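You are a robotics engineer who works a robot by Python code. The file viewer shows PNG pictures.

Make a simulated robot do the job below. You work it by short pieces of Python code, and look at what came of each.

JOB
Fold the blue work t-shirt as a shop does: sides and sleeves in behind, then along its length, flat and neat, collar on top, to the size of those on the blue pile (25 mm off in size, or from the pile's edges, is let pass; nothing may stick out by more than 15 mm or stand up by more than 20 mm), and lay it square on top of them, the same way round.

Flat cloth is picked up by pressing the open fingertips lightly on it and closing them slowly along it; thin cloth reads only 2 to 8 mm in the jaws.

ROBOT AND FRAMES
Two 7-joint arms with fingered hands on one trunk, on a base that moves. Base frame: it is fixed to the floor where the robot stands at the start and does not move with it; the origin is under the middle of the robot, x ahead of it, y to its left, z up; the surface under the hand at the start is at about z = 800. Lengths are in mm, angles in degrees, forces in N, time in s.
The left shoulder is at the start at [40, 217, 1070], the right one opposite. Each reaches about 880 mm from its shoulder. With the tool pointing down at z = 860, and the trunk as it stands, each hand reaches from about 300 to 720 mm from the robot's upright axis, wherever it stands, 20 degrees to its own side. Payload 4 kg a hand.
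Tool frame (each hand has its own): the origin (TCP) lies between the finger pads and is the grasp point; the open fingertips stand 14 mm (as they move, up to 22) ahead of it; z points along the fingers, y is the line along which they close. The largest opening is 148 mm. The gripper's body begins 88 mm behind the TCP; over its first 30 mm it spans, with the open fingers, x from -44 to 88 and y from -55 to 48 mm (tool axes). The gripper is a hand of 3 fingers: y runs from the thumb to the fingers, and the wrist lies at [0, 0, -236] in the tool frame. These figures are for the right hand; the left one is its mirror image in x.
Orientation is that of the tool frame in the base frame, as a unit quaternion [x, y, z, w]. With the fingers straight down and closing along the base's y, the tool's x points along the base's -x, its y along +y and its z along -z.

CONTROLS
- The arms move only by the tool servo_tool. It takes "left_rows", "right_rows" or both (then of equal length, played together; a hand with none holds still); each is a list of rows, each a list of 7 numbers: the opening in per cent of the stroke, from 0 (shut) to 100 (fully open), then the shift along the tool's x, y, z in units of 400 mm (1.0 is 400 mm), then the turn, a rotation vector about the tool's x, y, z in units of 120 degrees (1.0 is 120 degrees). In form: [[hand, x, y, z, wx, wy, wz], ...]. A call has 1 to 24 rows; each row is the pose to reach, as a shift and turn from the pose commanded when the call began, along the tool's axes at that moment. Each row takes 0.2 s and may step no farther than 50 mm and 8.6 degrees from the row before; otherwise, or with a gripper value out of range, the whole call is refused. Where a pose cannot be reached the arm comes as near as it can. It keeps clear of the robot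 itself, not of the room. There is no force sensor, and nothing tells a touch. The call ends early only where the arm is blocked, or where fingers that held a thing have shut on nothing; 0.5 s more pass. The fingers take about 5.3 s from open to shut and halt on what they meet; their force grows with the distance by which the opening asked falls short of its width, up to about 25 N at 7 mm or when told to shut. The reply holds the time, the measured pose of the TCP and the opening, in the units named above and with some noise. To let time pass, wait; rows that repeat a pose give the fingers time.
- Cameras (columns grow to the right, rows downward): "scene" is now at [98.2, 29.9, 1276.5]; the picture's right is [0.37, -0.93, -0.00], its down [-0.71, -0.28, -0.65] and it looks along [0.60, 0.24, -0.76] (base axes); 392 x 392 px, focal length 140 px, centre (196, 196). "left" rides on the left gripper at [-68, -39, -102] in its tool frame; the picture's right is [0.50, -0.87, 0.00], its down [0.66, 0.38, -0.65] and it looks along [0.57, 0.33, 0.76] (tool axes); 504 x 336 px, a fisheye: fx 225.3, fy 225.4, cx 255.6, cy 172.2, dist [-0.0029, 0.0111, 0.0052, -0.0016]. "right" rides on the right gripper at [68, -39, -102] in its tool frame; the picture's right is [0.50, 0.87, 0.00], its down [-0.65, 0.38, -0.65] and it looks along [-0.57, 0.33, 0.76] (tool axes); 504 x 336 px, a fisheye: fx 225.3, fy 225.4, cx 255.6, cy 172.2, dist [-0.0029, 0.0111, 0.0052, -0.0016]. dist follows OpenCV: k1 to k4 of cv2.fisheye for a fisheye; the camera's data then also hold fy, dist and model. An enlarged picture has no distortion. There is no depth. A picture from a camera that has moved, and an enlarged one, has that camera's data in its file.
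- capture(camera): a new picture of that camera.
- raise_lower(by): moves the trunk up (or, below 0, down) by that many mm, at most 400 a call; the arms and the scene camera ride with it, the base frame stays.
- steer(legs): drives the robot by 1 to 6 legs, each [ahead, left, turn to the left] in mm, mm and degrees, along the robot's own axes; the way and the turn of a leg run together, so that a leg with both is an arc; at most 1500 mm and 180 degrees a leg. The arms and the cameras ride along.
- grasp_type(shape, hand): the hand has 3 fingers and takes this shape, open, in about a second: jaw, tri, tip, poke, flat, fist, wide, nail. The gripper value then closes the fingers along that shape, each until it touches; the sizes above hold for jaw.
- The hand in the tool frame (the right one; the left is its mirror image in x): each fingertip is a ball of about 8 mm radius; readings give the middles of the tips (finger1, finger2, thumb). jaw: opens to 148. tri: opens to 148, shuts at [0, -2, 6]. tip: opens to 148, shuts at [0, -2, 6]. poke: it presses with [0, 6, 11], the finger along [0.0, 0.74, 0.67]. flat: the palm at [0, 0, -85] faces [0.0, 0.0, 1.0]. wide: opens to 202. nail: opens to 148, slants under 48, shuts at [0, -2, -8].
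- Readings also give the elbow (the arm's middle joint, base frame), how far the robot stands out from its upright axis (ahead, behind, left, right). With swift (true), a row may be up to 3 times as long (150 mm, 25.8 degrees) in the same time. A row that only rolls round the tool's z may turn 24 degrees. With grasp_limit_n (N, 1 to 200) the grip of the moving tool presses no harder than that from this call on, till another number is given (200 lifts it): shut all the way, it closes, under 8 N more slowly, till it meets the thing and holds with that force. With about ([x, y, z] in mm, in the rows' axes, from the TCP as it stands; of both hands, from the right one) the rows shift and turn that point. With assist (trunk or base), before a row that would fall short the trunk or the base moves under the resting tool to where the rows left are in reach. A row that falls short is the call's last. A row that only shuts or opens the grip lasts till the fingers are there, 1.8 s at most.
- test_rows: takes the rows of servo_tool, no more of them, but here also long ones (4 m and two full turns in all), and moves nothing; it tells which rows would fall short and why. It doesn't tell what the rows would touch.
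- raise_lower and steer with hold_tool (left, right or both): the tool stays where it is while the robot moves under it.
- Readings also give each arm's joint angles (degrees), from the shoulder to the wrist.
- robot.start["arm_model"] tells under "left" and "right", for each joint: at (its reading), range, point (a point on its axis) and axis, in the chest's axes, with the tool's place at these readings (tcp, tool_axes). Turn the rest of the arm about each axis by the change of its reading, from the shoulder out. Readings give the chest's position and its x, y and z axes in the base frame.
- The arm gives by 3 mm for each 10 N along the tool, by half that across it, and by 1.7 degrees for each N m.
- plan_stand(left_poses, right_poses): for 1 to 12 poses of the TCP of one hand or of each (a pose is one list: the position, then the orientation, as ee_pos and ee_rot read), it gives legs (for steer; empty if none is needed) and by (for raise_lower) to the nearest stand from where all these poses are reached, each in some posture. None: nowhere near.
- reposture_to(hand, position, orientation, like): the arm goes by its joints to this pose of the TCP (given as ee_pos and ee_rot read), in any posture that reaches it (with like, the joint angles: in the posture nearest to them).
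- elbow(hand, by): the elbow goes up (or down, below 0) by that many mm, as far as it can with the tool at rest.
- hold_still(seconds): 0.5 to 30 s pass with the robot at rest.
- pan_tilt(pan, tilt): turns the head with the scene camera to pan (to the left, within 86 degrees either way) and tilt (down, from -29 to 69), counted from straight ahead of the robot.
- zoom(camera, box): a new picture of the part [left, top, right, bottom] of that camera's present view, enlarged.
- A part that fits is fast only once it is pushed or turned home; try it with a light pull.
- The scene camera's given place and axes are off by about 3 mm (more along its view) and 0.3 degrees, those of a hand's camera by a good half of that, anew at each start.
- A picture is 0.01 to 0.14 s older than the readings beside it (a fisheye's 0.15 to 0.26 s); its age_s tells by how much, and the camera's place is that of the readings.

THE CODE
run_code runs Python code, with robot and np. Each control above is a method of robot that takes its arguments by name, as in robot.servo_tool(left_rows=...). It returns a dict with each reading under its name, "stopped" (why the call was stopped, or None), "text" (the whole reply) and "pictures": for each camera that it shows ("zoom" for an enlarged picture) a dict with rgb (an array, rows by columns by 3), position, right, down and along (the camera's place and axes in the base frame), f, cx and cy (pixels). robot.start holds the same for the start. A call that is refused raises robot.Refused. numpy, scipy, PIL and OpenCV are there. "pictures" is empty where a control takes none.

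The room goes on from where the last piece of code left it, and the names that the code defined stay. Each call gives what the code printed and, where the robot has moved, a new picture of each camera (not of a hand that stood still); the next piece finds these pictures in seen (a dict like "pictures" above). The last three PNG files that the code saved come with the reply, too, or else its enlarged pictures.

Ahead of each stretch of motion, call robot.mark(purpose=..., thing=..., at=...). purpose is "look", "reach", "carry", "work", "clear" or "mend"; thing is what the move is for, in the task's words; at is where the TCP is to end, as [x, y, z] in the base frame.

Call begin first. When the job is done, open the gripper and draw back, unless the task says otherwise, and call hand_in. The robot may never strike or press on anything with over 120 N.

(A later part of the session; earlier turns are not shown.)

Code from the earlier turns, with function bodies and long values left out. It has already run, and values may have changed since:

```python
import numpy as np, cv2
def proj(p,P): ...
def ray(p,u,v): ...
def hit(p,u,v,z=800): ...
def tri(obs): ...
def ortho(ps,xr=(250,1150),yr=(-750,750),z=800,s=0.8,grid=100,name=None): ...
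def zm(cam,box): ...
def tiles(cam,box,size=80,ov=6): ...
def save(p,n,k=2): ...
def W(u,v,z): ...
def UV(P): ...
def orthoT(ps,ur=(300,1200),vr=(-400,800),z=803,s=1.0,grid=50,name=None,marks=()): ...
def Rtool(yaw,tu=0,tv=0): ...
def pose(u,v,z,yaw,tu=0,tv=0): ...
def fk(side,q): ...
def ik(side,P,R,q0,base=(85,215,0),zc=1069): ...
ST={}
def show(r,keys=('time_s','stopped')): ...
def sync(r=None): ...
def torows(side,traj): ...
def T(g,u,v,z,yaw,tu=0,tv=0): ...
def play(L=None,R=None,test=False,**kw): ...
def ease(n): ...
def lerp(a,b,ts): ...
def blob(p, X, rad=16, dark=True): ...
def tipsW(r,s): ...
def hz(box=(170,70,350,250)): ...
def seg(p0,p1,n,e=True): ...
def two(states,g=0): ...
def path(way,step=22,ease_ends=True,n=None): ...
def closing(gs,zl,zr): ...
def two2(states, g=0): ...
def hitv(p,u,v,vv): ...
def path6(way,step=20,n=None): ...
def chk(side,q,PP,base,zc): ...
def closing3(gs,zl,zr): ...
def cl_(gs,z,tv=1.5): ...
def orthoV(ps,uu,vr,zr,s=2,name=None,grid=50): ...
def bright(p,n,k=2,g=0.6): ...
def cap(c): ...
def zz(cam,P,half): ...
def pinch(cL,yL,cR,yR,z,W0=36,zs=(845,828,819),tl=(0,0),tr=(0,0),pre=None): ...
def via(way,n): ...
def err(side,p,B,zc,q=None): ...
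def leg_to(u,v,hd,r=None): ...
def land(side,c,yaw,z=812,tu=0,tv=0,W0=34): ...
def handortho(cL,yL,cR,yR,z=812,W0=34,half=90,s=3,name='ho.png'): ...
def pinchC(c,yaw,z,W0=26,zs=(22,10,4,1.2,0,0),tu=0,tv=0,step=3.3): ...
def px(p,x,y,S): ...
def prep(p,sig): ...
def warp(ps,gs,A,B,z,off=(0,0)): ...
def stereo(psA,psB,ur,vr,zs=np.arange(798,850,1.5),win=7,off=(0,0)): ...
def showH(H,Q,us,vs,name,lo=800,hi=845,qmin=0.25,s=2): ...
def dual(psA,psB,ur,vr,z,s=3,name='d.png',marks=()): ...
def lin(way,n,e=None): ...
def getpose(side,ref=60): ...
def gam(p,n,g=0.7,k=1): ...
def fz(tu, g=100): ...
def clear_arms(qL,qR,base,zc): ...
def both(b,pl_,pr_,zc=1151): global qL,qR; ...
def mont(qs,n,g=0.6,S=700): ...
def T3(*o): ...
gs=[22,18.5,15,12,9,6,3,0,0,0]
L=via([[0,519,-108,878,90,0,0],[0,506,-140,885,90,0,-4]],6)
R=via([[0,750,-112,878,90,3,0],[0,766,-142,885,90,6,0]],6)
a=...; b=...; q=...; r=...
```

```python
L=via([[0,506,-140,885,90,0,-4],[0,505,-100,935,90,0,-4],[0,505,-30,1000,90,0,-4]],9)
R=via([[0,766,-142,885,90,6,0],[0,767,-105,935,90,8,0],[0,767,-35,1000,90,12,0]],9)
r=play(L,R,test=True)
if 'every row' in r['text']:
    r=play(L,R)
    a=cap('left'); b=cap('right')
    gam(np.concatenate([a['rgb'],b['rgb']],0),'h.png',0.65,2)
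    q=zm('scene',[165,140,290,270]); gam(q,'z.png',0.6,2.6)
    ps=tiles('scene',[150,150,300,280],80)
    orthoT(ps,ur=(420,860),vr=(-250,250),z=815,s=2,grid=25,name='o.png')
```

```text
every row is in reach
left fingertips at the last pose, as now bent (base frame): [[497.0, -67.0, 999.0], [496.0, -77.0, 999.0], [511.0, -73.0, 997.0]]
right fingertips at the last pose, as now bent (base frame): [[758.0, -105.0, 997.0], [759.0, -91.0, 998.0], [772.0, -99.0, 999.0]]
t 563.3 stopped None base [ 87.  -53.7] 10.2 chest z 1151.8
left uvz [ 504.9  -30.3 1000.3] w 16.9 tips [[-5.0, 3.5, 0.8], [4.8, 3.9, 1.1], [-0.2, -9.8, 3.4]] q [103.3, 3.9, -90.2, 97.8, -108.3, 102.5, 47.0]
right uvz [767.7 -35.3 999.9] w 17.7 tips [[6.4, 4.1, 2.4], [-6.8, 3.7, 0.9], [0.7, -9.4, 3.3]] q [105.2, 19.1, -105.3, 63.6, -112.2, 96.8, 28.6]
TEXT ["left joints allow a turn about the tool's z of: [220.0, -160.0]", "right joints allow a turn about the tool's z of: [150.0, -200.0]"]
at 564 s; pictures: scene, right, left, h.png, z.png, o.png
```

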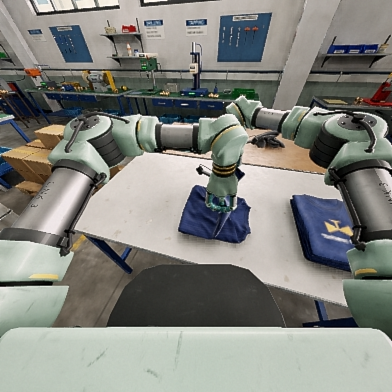

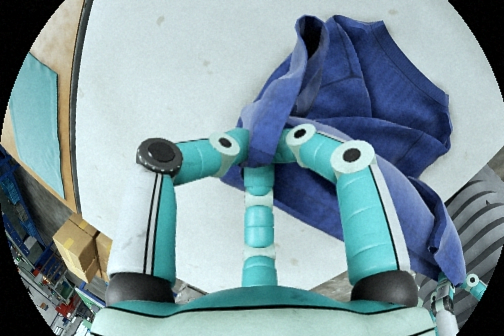

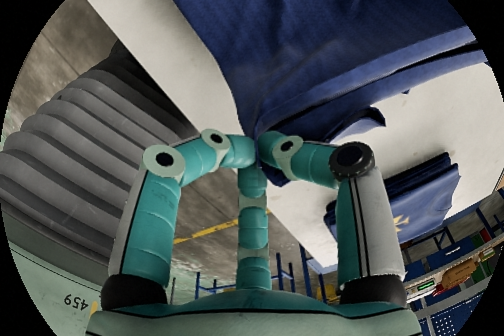

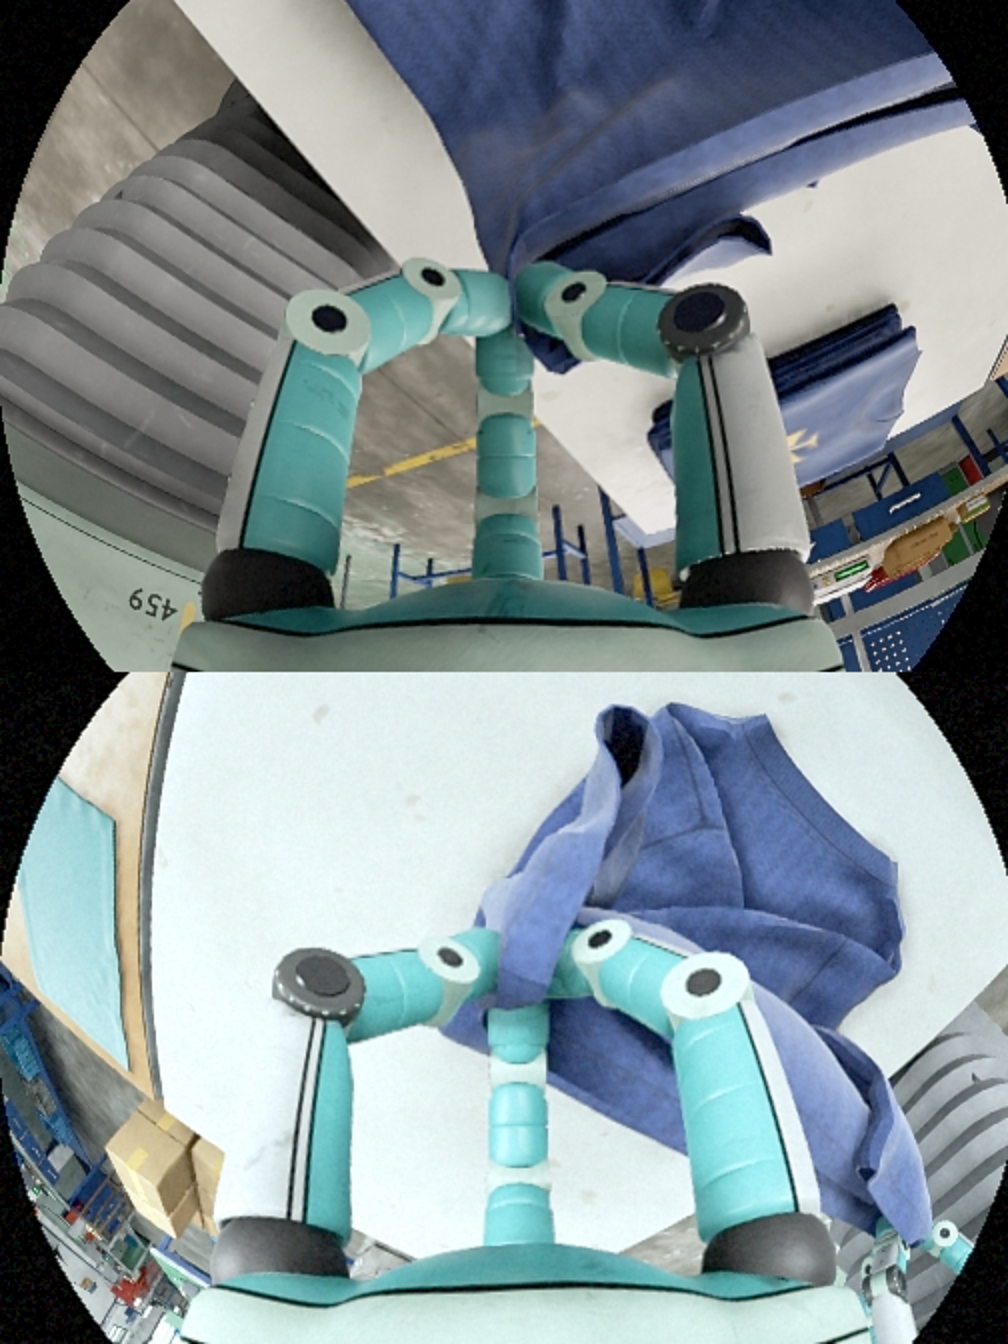

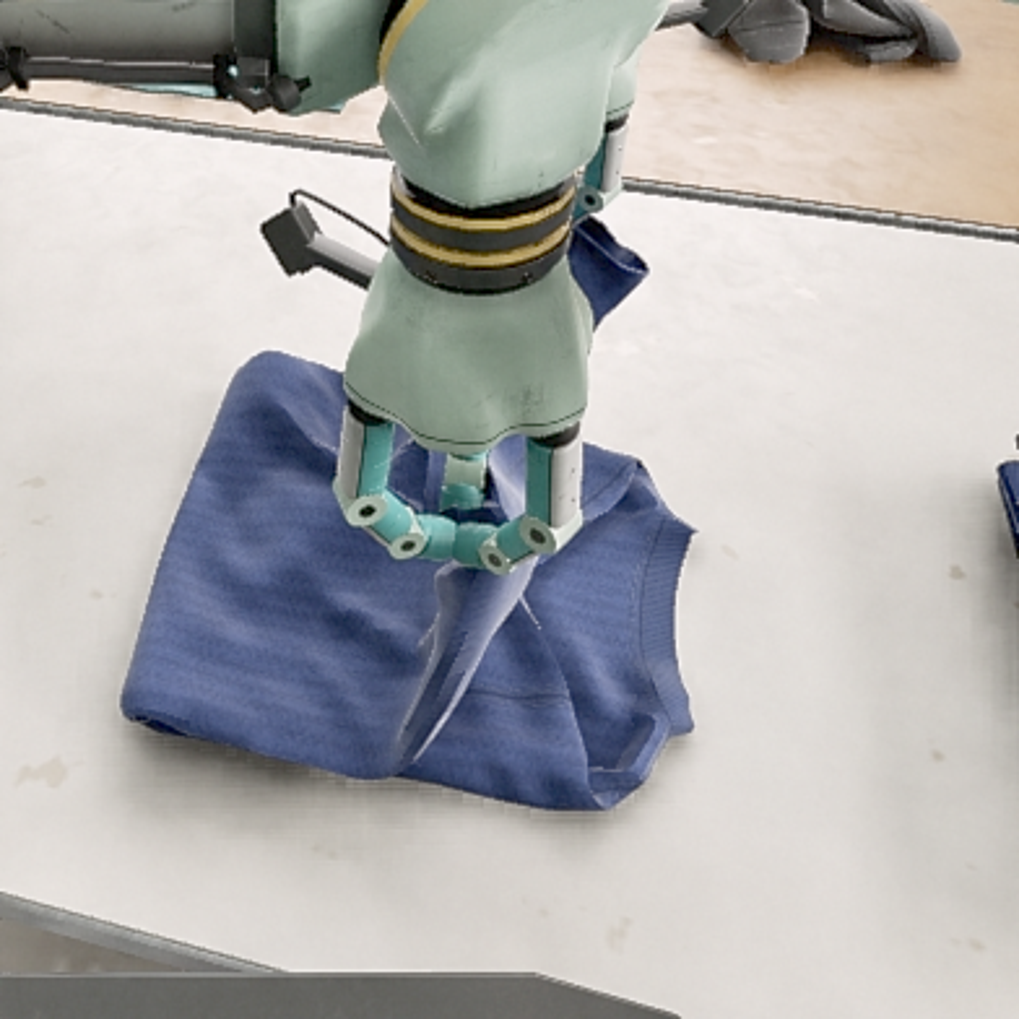

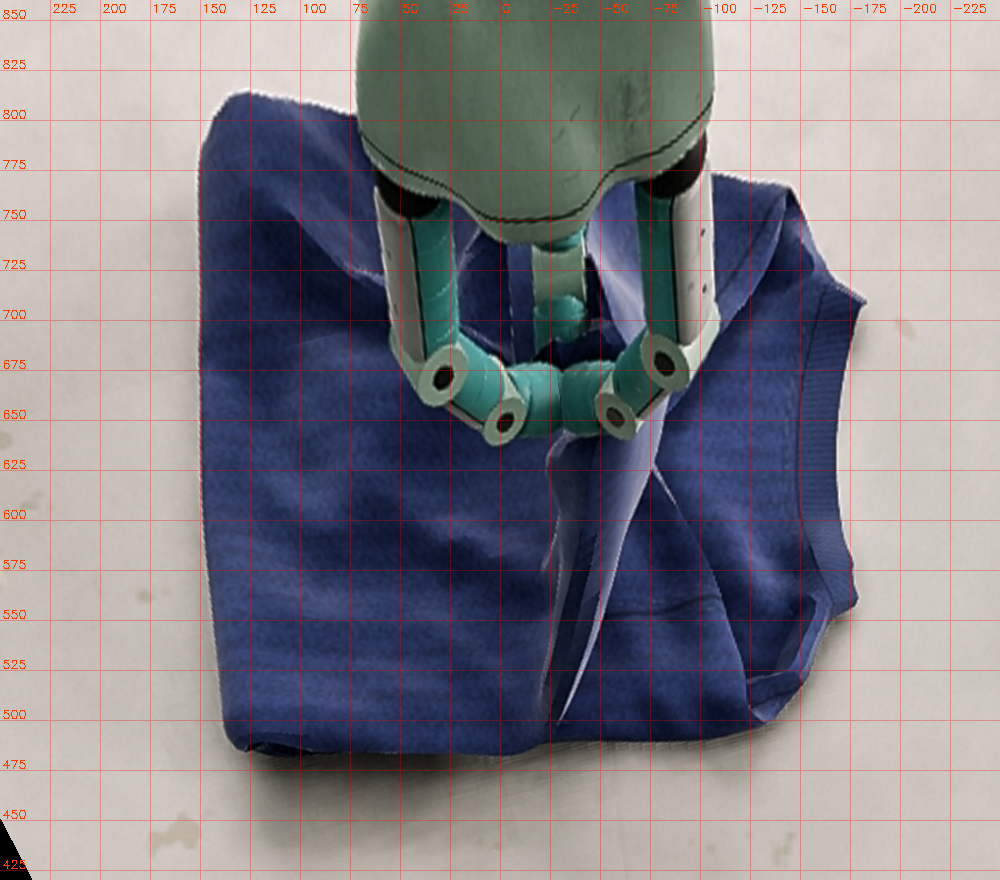

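```python
r=ST['r']
for b in ((88,65,15),(90,70,10)):
    qL=np.array(r['left_joint angles']); qR=np.array(r['right_joint angles'])
    both(b,(505,-30,1000,90,0,-4),(767,-35,1000,90,12,0))
    both(b,(505,130,1155,90,0,-4),(765,128,1155,70,22,8))
    both(b,(505,175,1135,90,0,-4),(763,173,1135,55,22,12))
    both(b,(505,0,975,95,0,-15),(763,0,975,50,12,0))
    both(b,(505,-140,845,100,0,-22),(763,-140,845,50,5,0))
```

```text
(88, 65, 15) (-30, 1000) [ 103.  -15.  -90.   81. -108.  103.   48.] 0.0 [ 107.   36. -107.   76. -113.   96.   25.] 0.0 clear 169
(88, 65, 15) (130, 1155) [119.   8. -86.  87. -99. 117.  28.] 0.0 [ 116.   17.  -99.   61. -113.  100.   50.] 0.0 clear 166
(88, 65, 15) (175, 1135) [ 117.   15.  -87.   92. -100.  116.   27.] 0.0 [ 112.   13.  -95.   60. -115.   97.   70.] 0.0 clear 176
(88, 65, 15) (0, 975) [  93.   -3.  -84.   93. -113.   96.   58.] 0.0 [ 102.   32. -103.   75. -117.   96.   69.] 0.0 clear 199
(88, 65, 15) (-140, 845) [  75.  -21.  -91.   73. -123.   81.   65.] 0.0 [  90.   45. -105.   71. -113.   86.   56.] 0.0 clear 211
(90, 70, 10) (-30, 1000) [ 103.  -10.  -90.   85. -109.  103.   53.] 0.0 [ 106.   29. -106.   70. -112.   95.   22.] 0.0 clear 162
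(90, 70, 10) (130, 1155) [119.  13. -86.  91. -99. 117.  33.] 0.0 [ 115.   10.  -98.   55. -111.   99.   46.] 0.0 clear 161
(90, 70, 10) (175, 1135) [ 117.   20.  -87.   97. -100.  116.   31.] 0.0 [ 111.    6.  -94.   53. -113.   96.   66.] 0.0 clear 172
(90, 70, 10) (0, 975) [  93.    2.  -84.   98. -115.   97.   62.] 0.0 [ 102.   25. -103.   70. -115.   95.   66.] 0.0 clear 193
(90, 70, 10) (-140, 845) [  75.  -16.  -90.   77. -125.   82.   69.] 0.0 [  89.   37. -104.   65. -112.   86.   52.] 0.0 clear 202
at 564 s; pictures: none, as the robot has not moved
```

```python
robot.mark(purpose="mend",thing="length fold: set the crease to the pile's length",at=[float(x) for x in W(505,178,1135)])
r=robot.steer(legs=[leg_to(89,55,14)],hold_tool='both'); show(r); sync()
pL=getpose('left',90); pR=getpose('right',90); print(pL,pR)
L=via([[0,*pL],[0,505,50,1078,90,0,-4],[0,505,130,1148,90,0,-4],[0,505,180,1135,90,0,-4]],13)
R=via([[0,*pR],[0,765,48,1078,78,17,4],[0,763,129,1148,64,22,10],[0,761,180,1135,52,22,14]],13)
r=play(L,R,test=True)
if 'every row' in r['text']:
    r=play(L,R)
    a=cap('left'); b=cap('right')
    gam(np.concatenate([a['rgb'],b['rgb']],0),'h.png',0.65,2)
    q=zm('scene',[135,100,310,275]); gam(q,'z.png',0.6,2.6)
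    ps=tiles('scene',[170,170,330,290],80)
    orthoT(ps,ur=(420,860),vr=(-250,250),z=812,s=2,grid=25,name='o.png')
```

```text
t 567.1 stopped None base [90.5 54.2] 9.2 chest z 1151.8
left uvz [ 504.9  -30.9 1000.1] w 16.9 tips [[-5.8, 2.9, 0.9], [4.8, 3.9, 1.1], [-0.2, -9.8, 3.4]] q [103.6, -11.4, -89.5, 84.7, -108.0, 102.2, 50.4]
right uvz [ 766.9  -35.4 1000.3] w 17.7 tips [[6.4, 4.1, 2.4], [-6.8, 3.7, 0.9], [0.7, -9.4, 3.3]] q [107.4, 32.8, -106.9, 74.6, -113.0, 95.9, 25.3]
[np.float64(504.93229990287983), np.float64(-30.930608057200754), np.float64(1000.1), np.float64(90.15706007792062), np.float64(0.016640053729515145), np.float64(-4.217949720263574)] [np.float64(766.8778740198601), np.float64(-35.38214717593622), np.float64(1000.3), np.float64(90.13151537122798), np.float64(11.941252738222255), np.float64(-0.06495964402880741)]
every row is in reach
left fingertips at the last pose, as now bent (base frame): [[515.0, 143.0, 1134.0], [513.0, 133.0, 1134.0], [528.0, 137.0, 1132.0]]
right fingertips at the last pose, as now bent (base frame): [[767.0, 116.0, 1129.0], [775.0, 125.0, 1136.0], [781.0, 110.0, 1133.0]]
t 571.1 stopped None base [90.5 54.2] 9.2 chest z 1151.8
left uvz [ 504.7  179.7 1135.6] w 16.9 tips [[-5.8, 2.9, 0.9], [4.8, 3.9, 1.1], [-0.2, -9.8, 3.4]] q [118.6, 17.8, -88.8, 94.6, -98.6, 115.0, 27.1]
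right uvz [ 761.4  179.4 1134.6] w 17.7 tips [[6.4, 4.1, 2.4], [-6.8, 3.7, 0.9], [0.7, -9.4, 3.3]] q [111.4, 10.9, -92.8, 58.7, -115.3, 95.5, 74.7]
TEXT ["left joints allow a turn about the tool's z of: [190.0, -150.0]", "right joints allow a turn about the tool's z of: [110.0, -240.0]"]
at 572 s; pictures: scene, right, left, h.png, z.png, o.png
```

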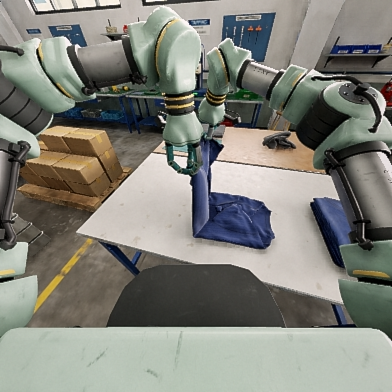

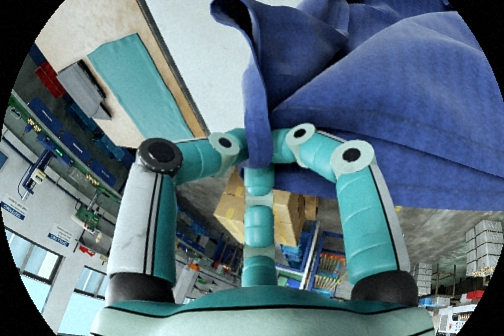

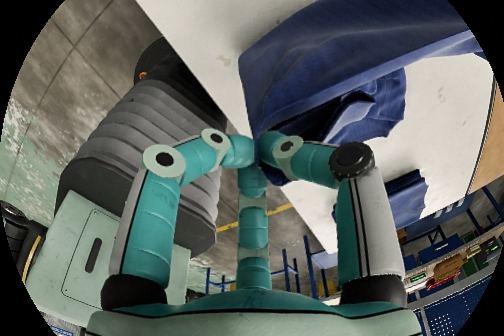

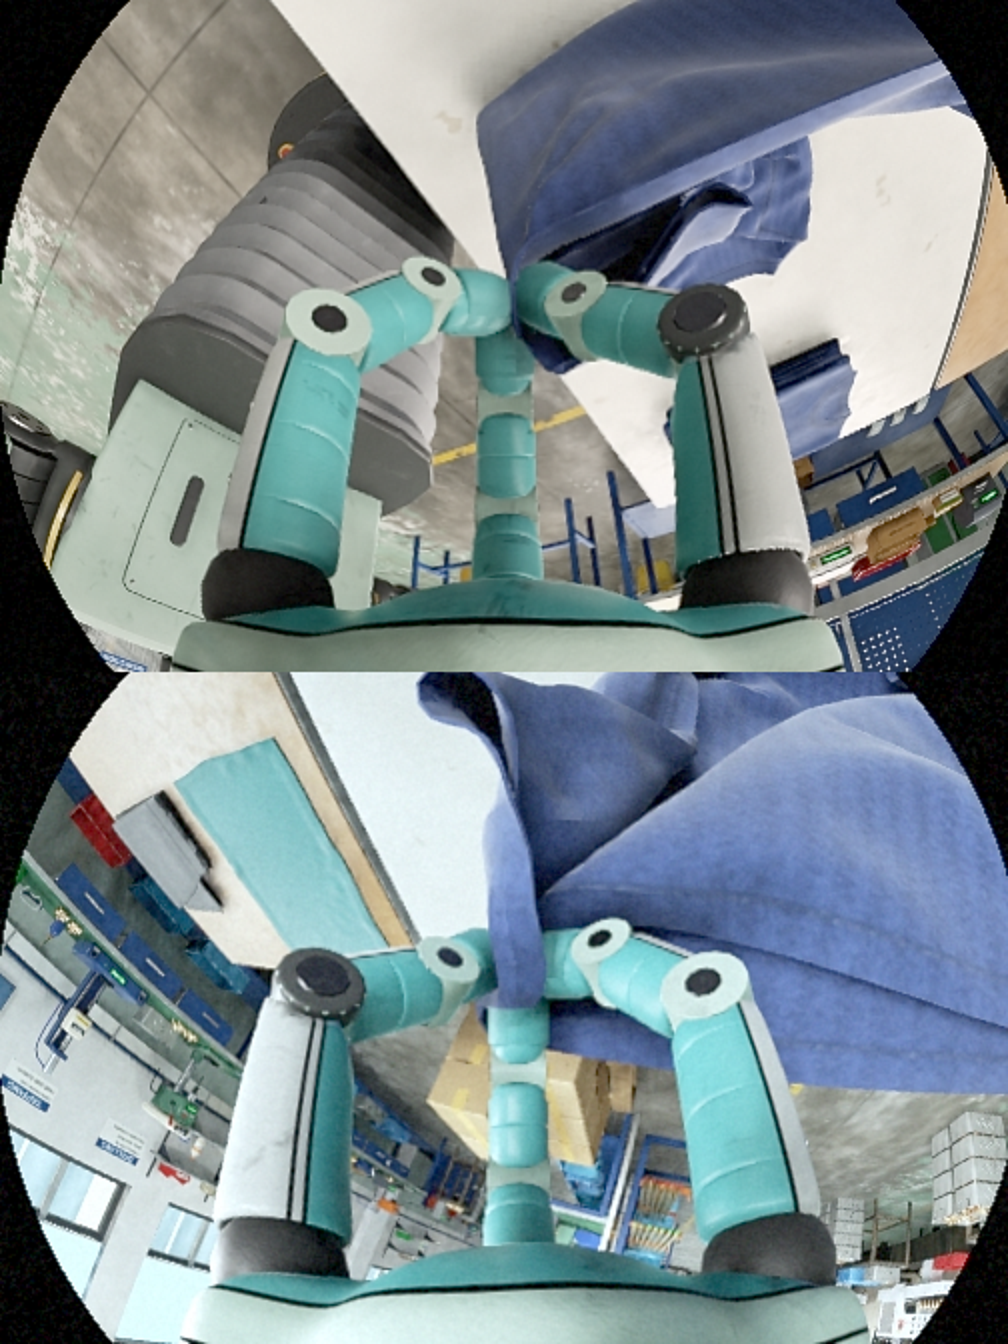

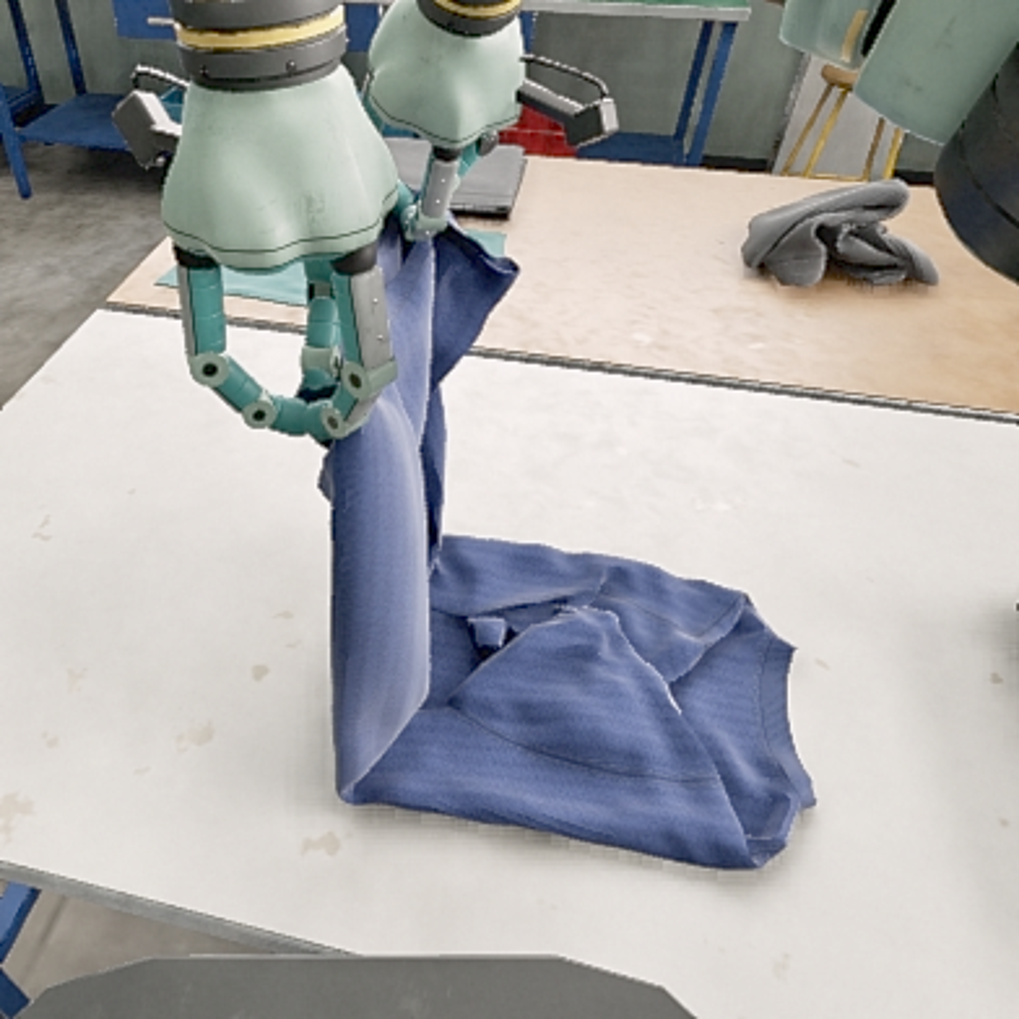

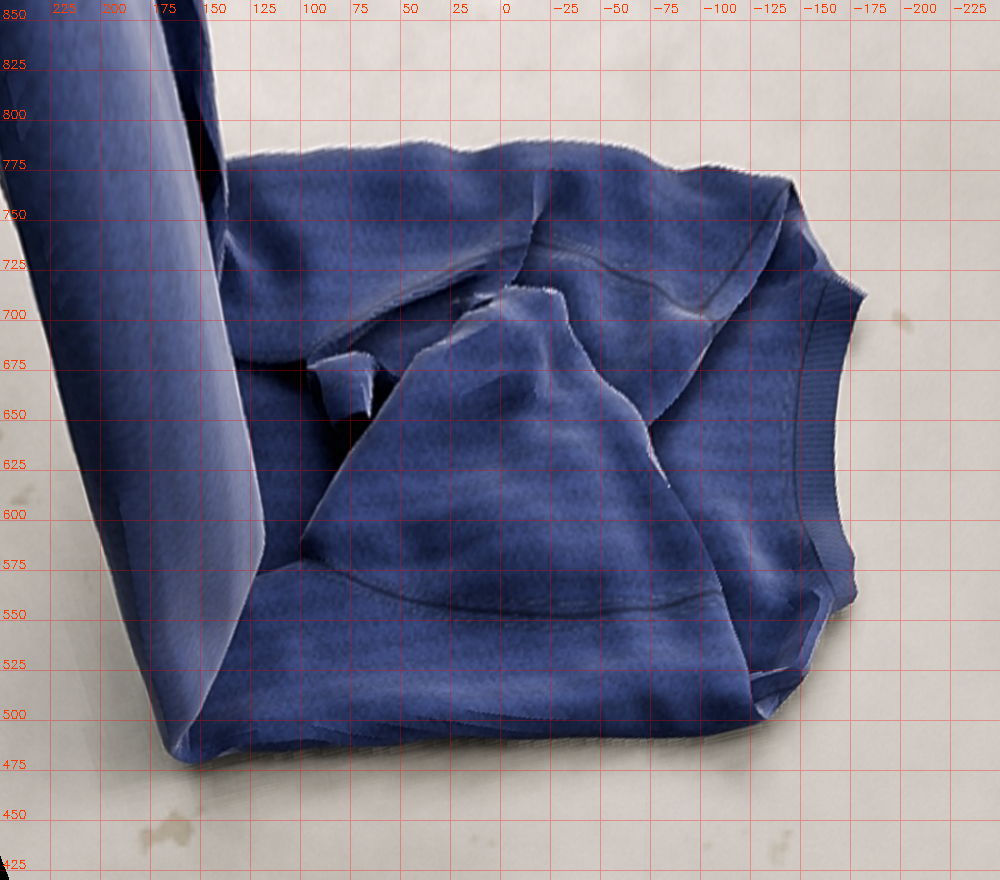

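```python
b=cap('right')
P,e_=tri([px(q,518,264,1019),(b,210,8)]); print(UV(P),e_)
q2=zm('scene',[195,125,235,175]); gam(q2,'z.png',0.55,2)
q3=zm('right',[170,0,400,170]); gam(q3,'z2.png',0.6,1.8)
```

```text
[ 787.7  103.4 1089. ] [array([-0., -0.]), array([-0. , -0.1])]
at 572 s; pictures: z.png, z2.png
```

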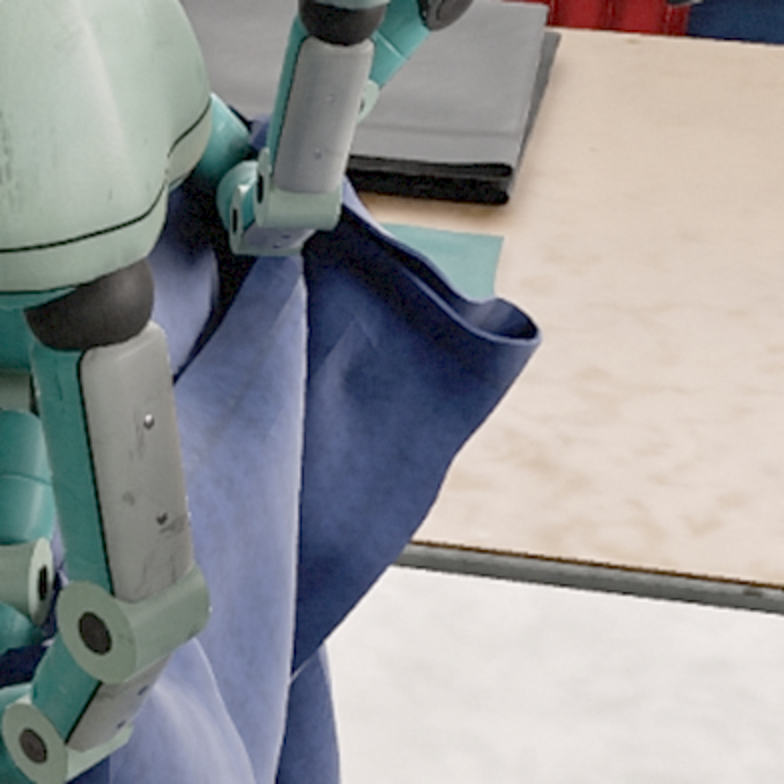

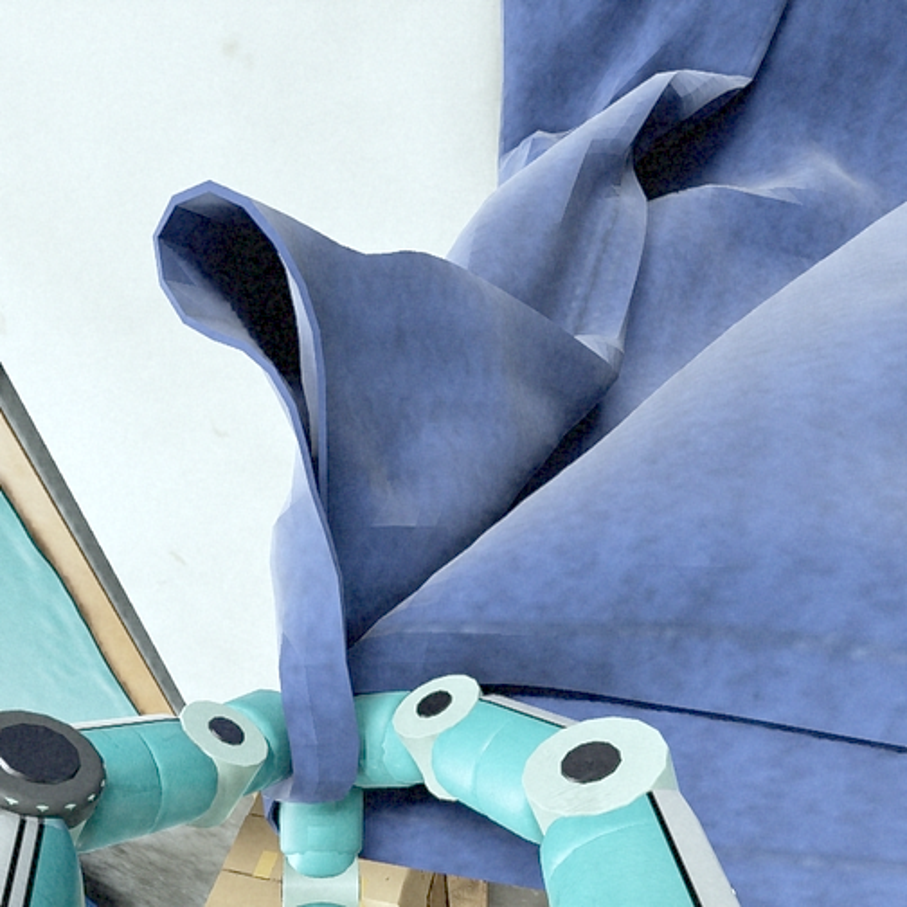

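```python
robot.mark(purpose="work",thing="hem: lay it over on the shoulders",at=[float(x) for x in W(503,-135,842)])
L=via([[0,505,180,1135,90,0,-4],[0,505,140,1114,90,0,-6],[0,506,50,1028,92,0,-10],[0,510,-40,945,95,0,-16],[0,518,-85,905,97,0,-19]],15)
R=via([[0,761,180,1135,52,22,14],[0,763,140,1114,52,20,11],[0,763,50,1028,50,13,5],[0,745,-40,945,48,5,0],[0,718,-85,905,45,0,0]],15)
r=play(L,R,test=True)
if 'every row' in r['text']:
    r=play(L,R)
    a=cap('left'); b=cap('right')
    gam(np.concatenate([a['rgb'],b['rgb']],0),'h.png',0.65,2)
    q=zm('scene',[175,160,305,275]); gam(q,'z.png',0.6,2.6)
```

```text
every row is in reach
left fingertips at the last pose, as now bent (base frame): [[506.0, -123.0, 903.0], [506.0, -132.0, 906.0], [519.0, -128.0, 902.0]]
right fingertips at the last pose, as now bent (base frame): [[701.0, -145.0, 903.0], [711.0, -136.0, 904.0], [715.0, -152.0, 902.0]]
t 576.5 stopped None base [90.5 54.2] 9.2 chest z 1152.1
left uvz [518.  -85.  905.6] w 16.9 tips [[-5.8, 2.9, 0.9], [4.8, 3.9, 1.1], [-0.2, -9.8, 3.4]] q [85.9, -11.0, -89.2, 84.3, -116.3, 85.6, 62.9]
right uvz [717.9 -85.7 905.1] w 17.7 tips [[6.4, 4.1, 2.4], [-6.8, 3.7, 0.9], [0.7, -9.4, 3.3]] q [96.9, 40.3, -104.0, 79.4, -113.3, 98.1, 66.9]
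TEXT ["left joints allow a turn about the tool's z of: [230.0, -130.0]", "right joints allow a turn about the tool's z of: [110.0, -240.0]"]
at 577 s; pictures: scene, right, left, h.png, z.png
```

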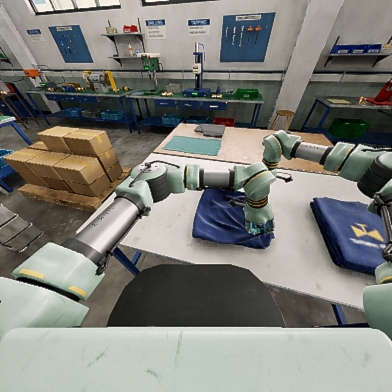

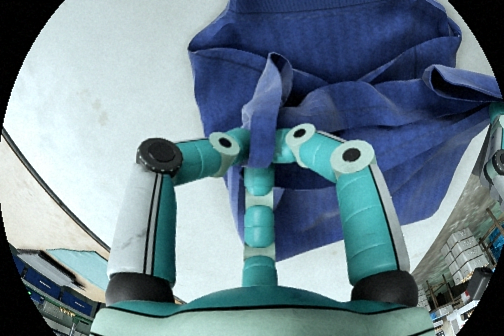

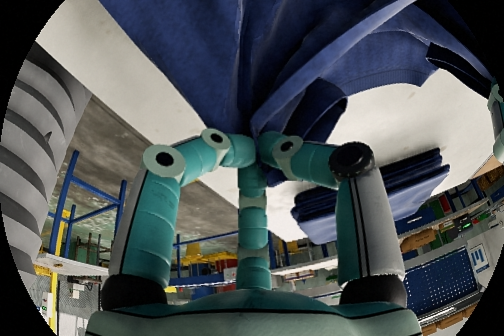

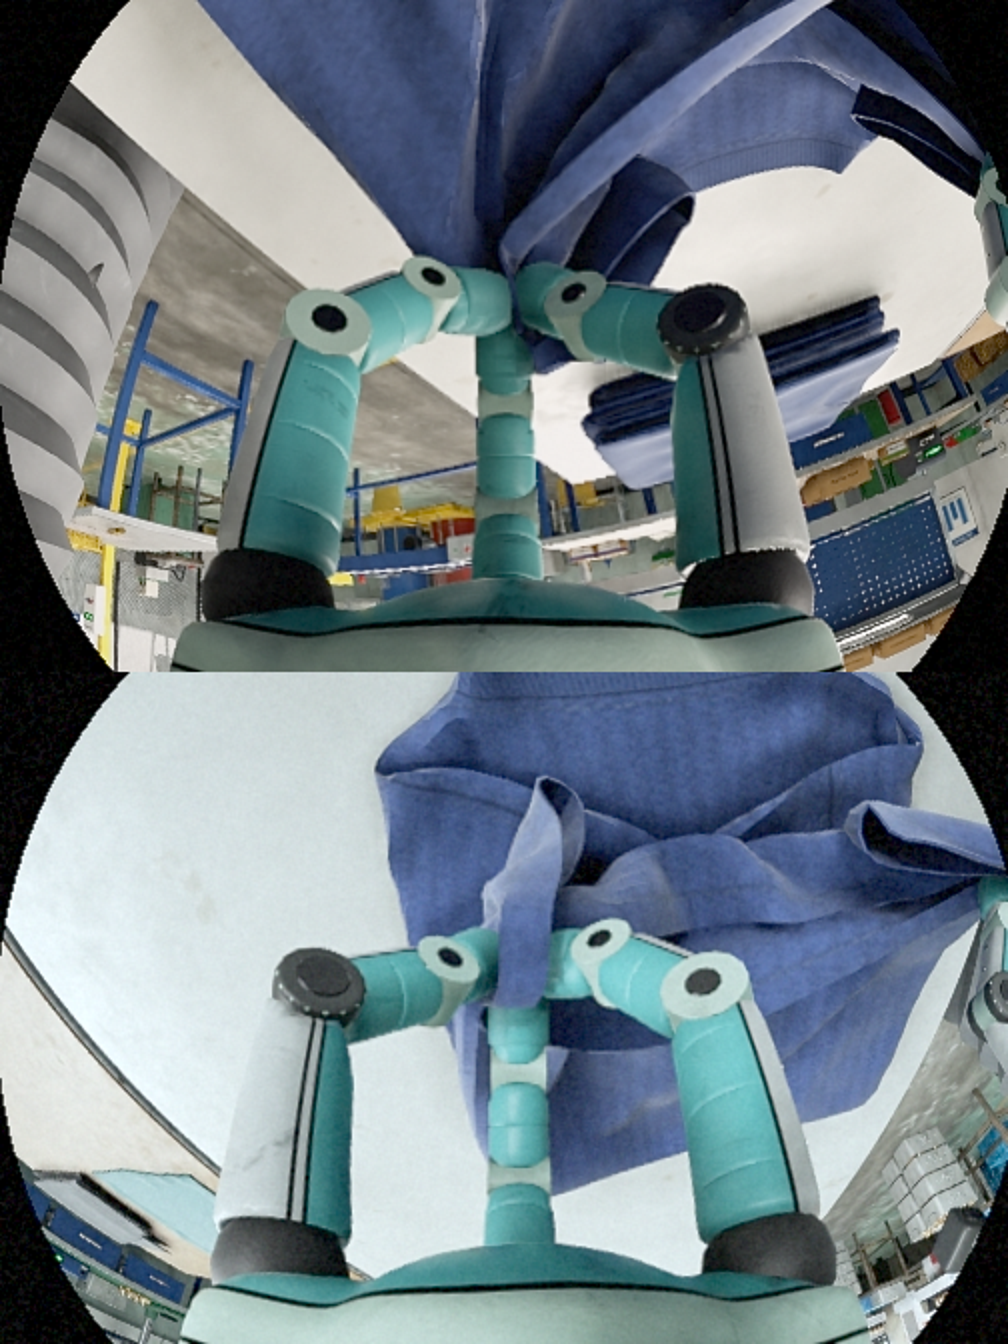

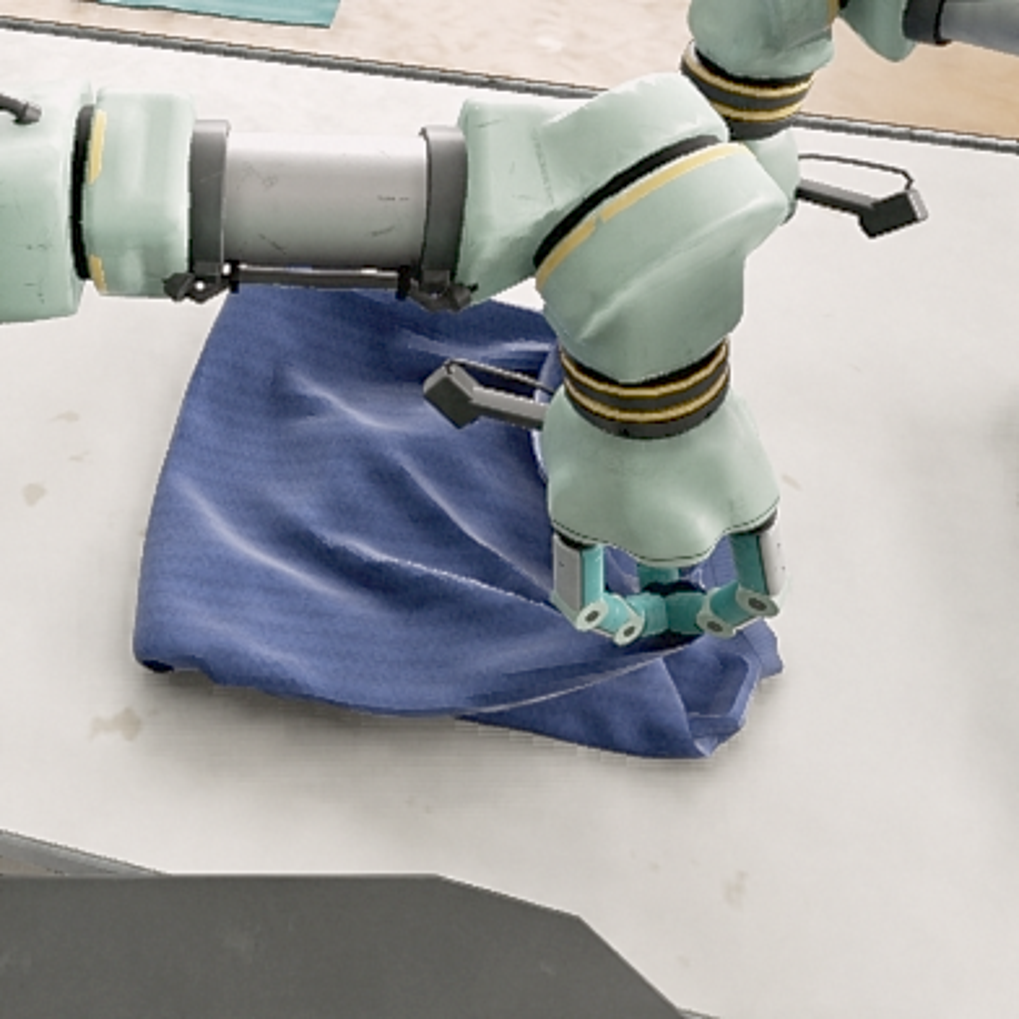

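```python
L=via([[0,518,-85,905,97,0,-19],[0,520,-118,865,98,0,-20],[0,512,-132,845,98,0,-20],[0,503,-135,836,98,0,-20]],10)
R=via([[0,718,-85,905,45,0,0],[0,722,-120,865,45,0,0],[0,742,-134,845,47,1,0],[0,766,-137,836,52,4,0]],10)
r=play(L,R,test=True)
if 'every row' in r['text']:
    r=play(L,R)
    a=cap('left'); b=cap('right')
    gam(np.concatenate([a['rgb'],b['rgb']],0),'h.png',0.65,2)
    q=zm('scene',[175,160,305,275]); gam(q,'z.png',0.6,2.6)
    ps=tiles('scene',[170,170,330,290],80)
    orthoT(ps,ur=(420,860),vr=(-250,250),z=820,s=2,grid=25,name='o.png')
```

```text
every row is in reach
left fingertips at the last pose, as now bent (base frame): [[487.0, -171.0, 833.0], [487.0, -181.0, 837.0], [500.0, -176.0, 833.0]]
right fingertips at the last pose, as now bent (base frame): [[745.0, -202.0, 834.0], [754.0, -192.0, 835.0], [760.0, -207.0, 834.0]]
t 579.5 stopped None base [90.5 54.2] 9.2 chest z 1152.1
left uvz [ 503.2 -135.1  836.7] w 16.9 tips [[-6.3, 3.0, 1.3], [4.8, 3.9, 1.1], [-0.2, -9.8, 3.4]] q [77.9, -17.9, -94.1, 77.6, -121.5, 79.5, 67.1]
right uvz [ 765.8 -137.6  836. ] w 17.4 tips [[6.4, 4.1, 2.4], [-6.8, 3.7, 0.9], [0.7, -9.4, 3.3]] q [88.8, 41.0, -103.8, 67.5, -113.6, 87.0, 53.2]
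TEXT ["left joints allow a turn about the tool's z of: [240.0, -120.0]", "right joints allow a turn about the tool's z of: [140.0, -220.0]"]
at 582 s; pictures: scene, right, left, h.png, z.png, o.png
```

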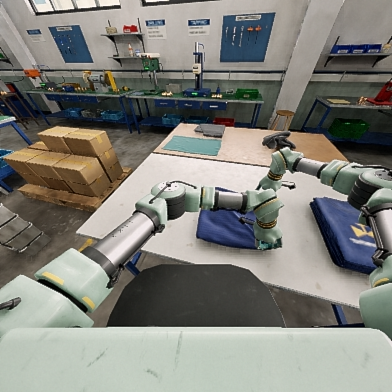

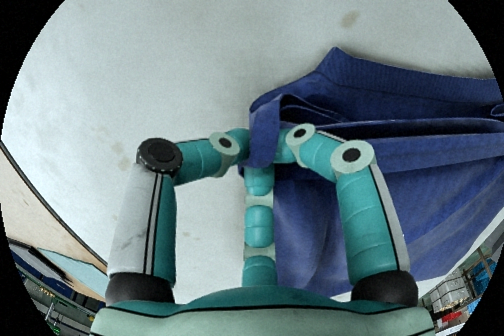

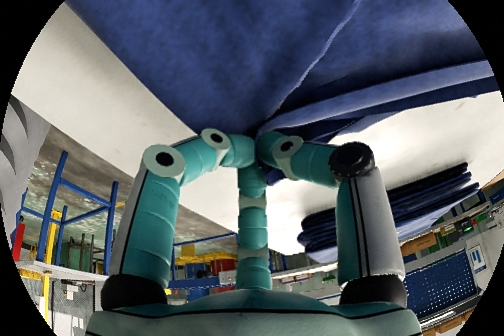

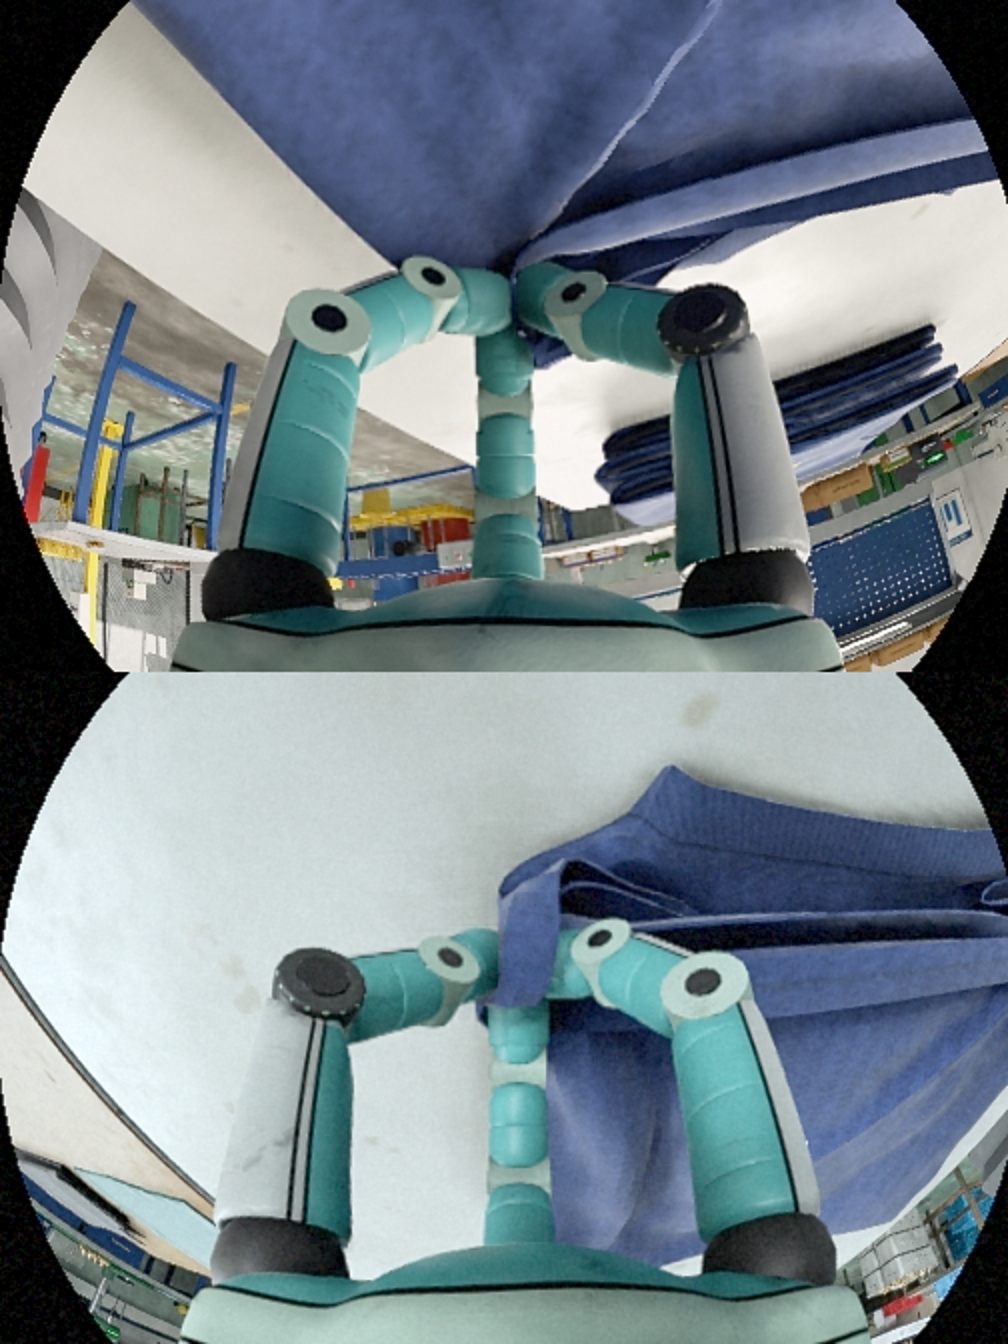

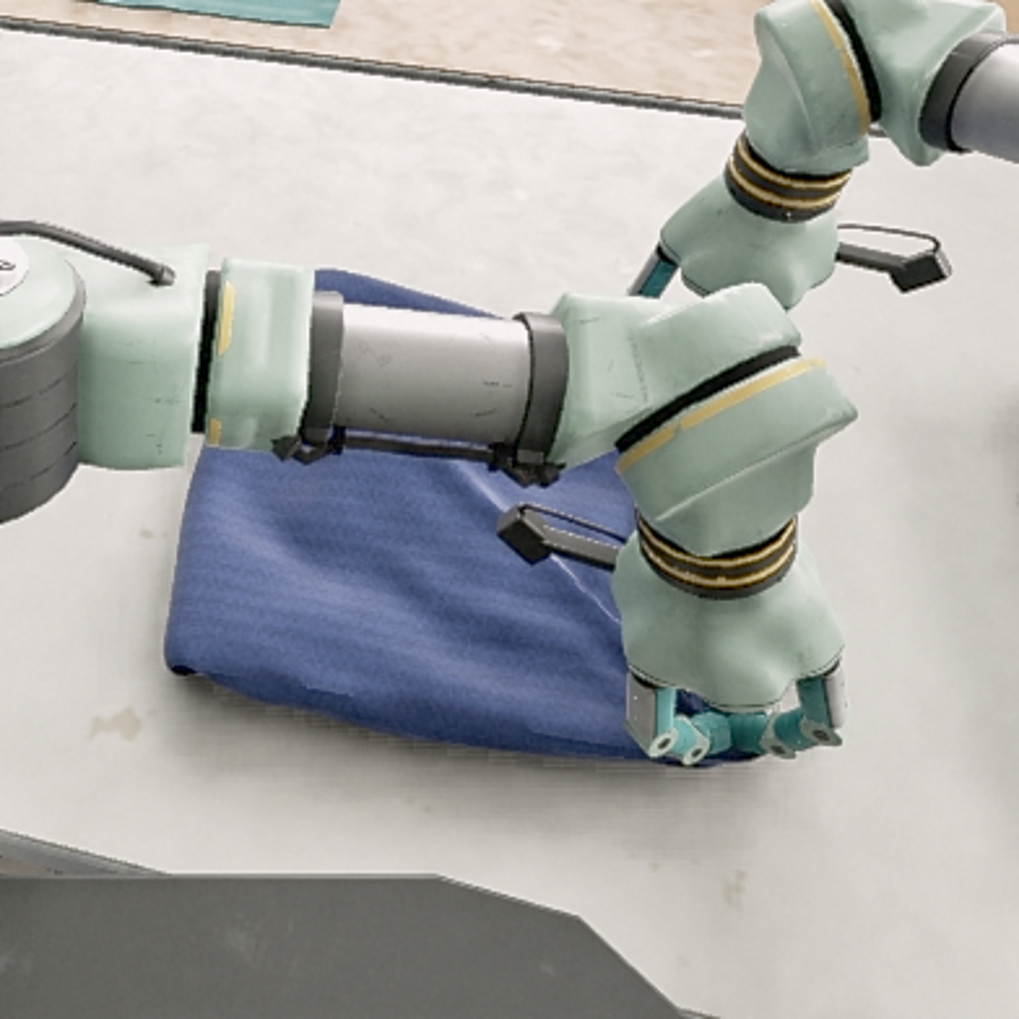

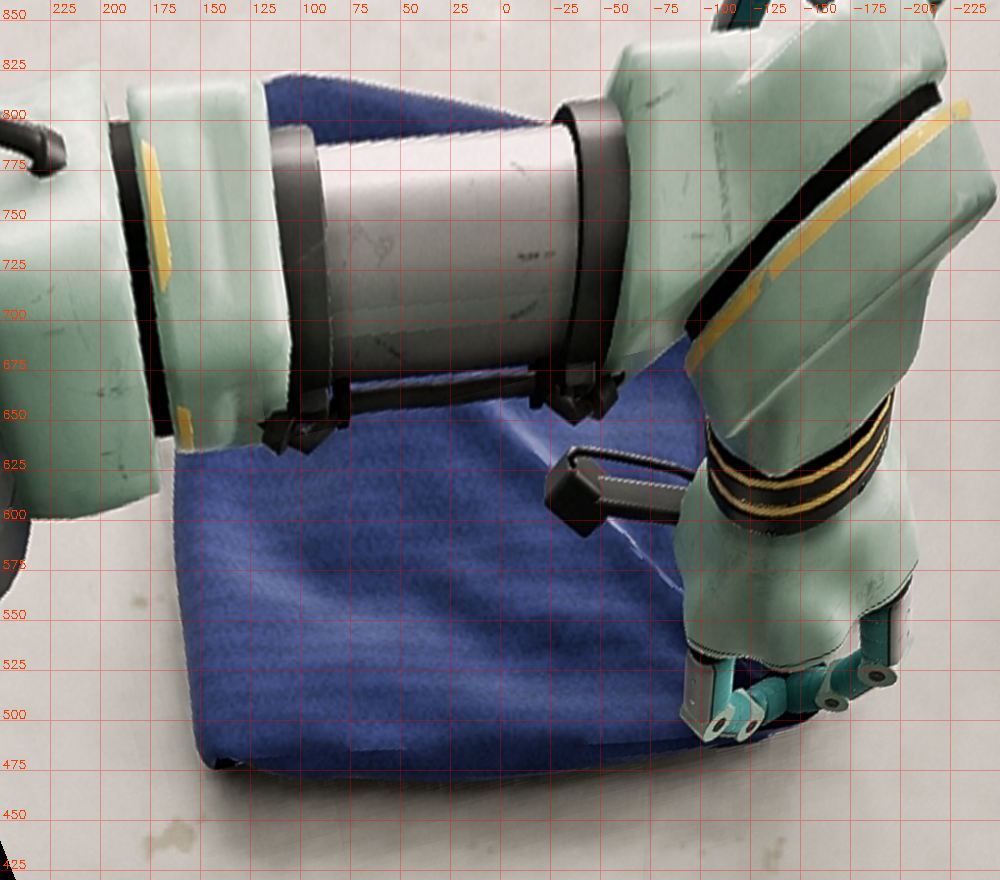

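```python
robot.mark(purpose="clear",thing="hem: let go",at=[float(x) for x in W(520,-60,930)])
L=[T(g,503-0.12*g,-135,836+0.1*g,98,0,-20) for g in (4,8,12,16,20,24,28)]
R=[T(g,766+0.12*g,-137,836+0.1*g,52,4,0) for g in (4,8,12,16,20,24,28)]
L+=lin([[28,499.6,-135,838.8,98,0,-20],[28,500,-131,862,98,0,-18],[28,502,-120,895,98,0,-14]],6)
R+=lin([[28,769.4,-137,838.8,52,4,0],[28,768,-138,862,52,4,0],[28,765,-142,895,52,4,0]],6)
r=play(L,R)
a=cap('left'); b=cap('right')
gam(np.concatenate([a['rgb'],b['rgb']],0),'h.png',0.65,2)
```

```text
t 586.2 stopped None base [90.5 54.2] 9.2 chest z 1152.0
left uvz [ 502.4 -120.   895.6] w 41.6 tips [[-23.4, 13.5, 6.3], [25.5, 14.0, 6.1], [0.5, -30.0, 5.9]] q [87.5, -19.3, -92.2, 78.2, -116.7, 88.4, 65.4]
right uvz [ 765.5 -142.7  894.9] w 40.3 tips [[24.3, 13.5, 5.7], [-23.5, 13.9, 6.0], [0.1, -28.8, 5.9]] q [95.6, 42.5, -104.7, 69.8, -113.3, 93.4, 50.7]
TEXT ["left joints allow a turn about the tool's z of: [240.0, -130.0]", "right joints allow a turn about the tool's z of: [140.0, -220.0]"]
at 586 s; pictures: scene, right, left, h.png
```

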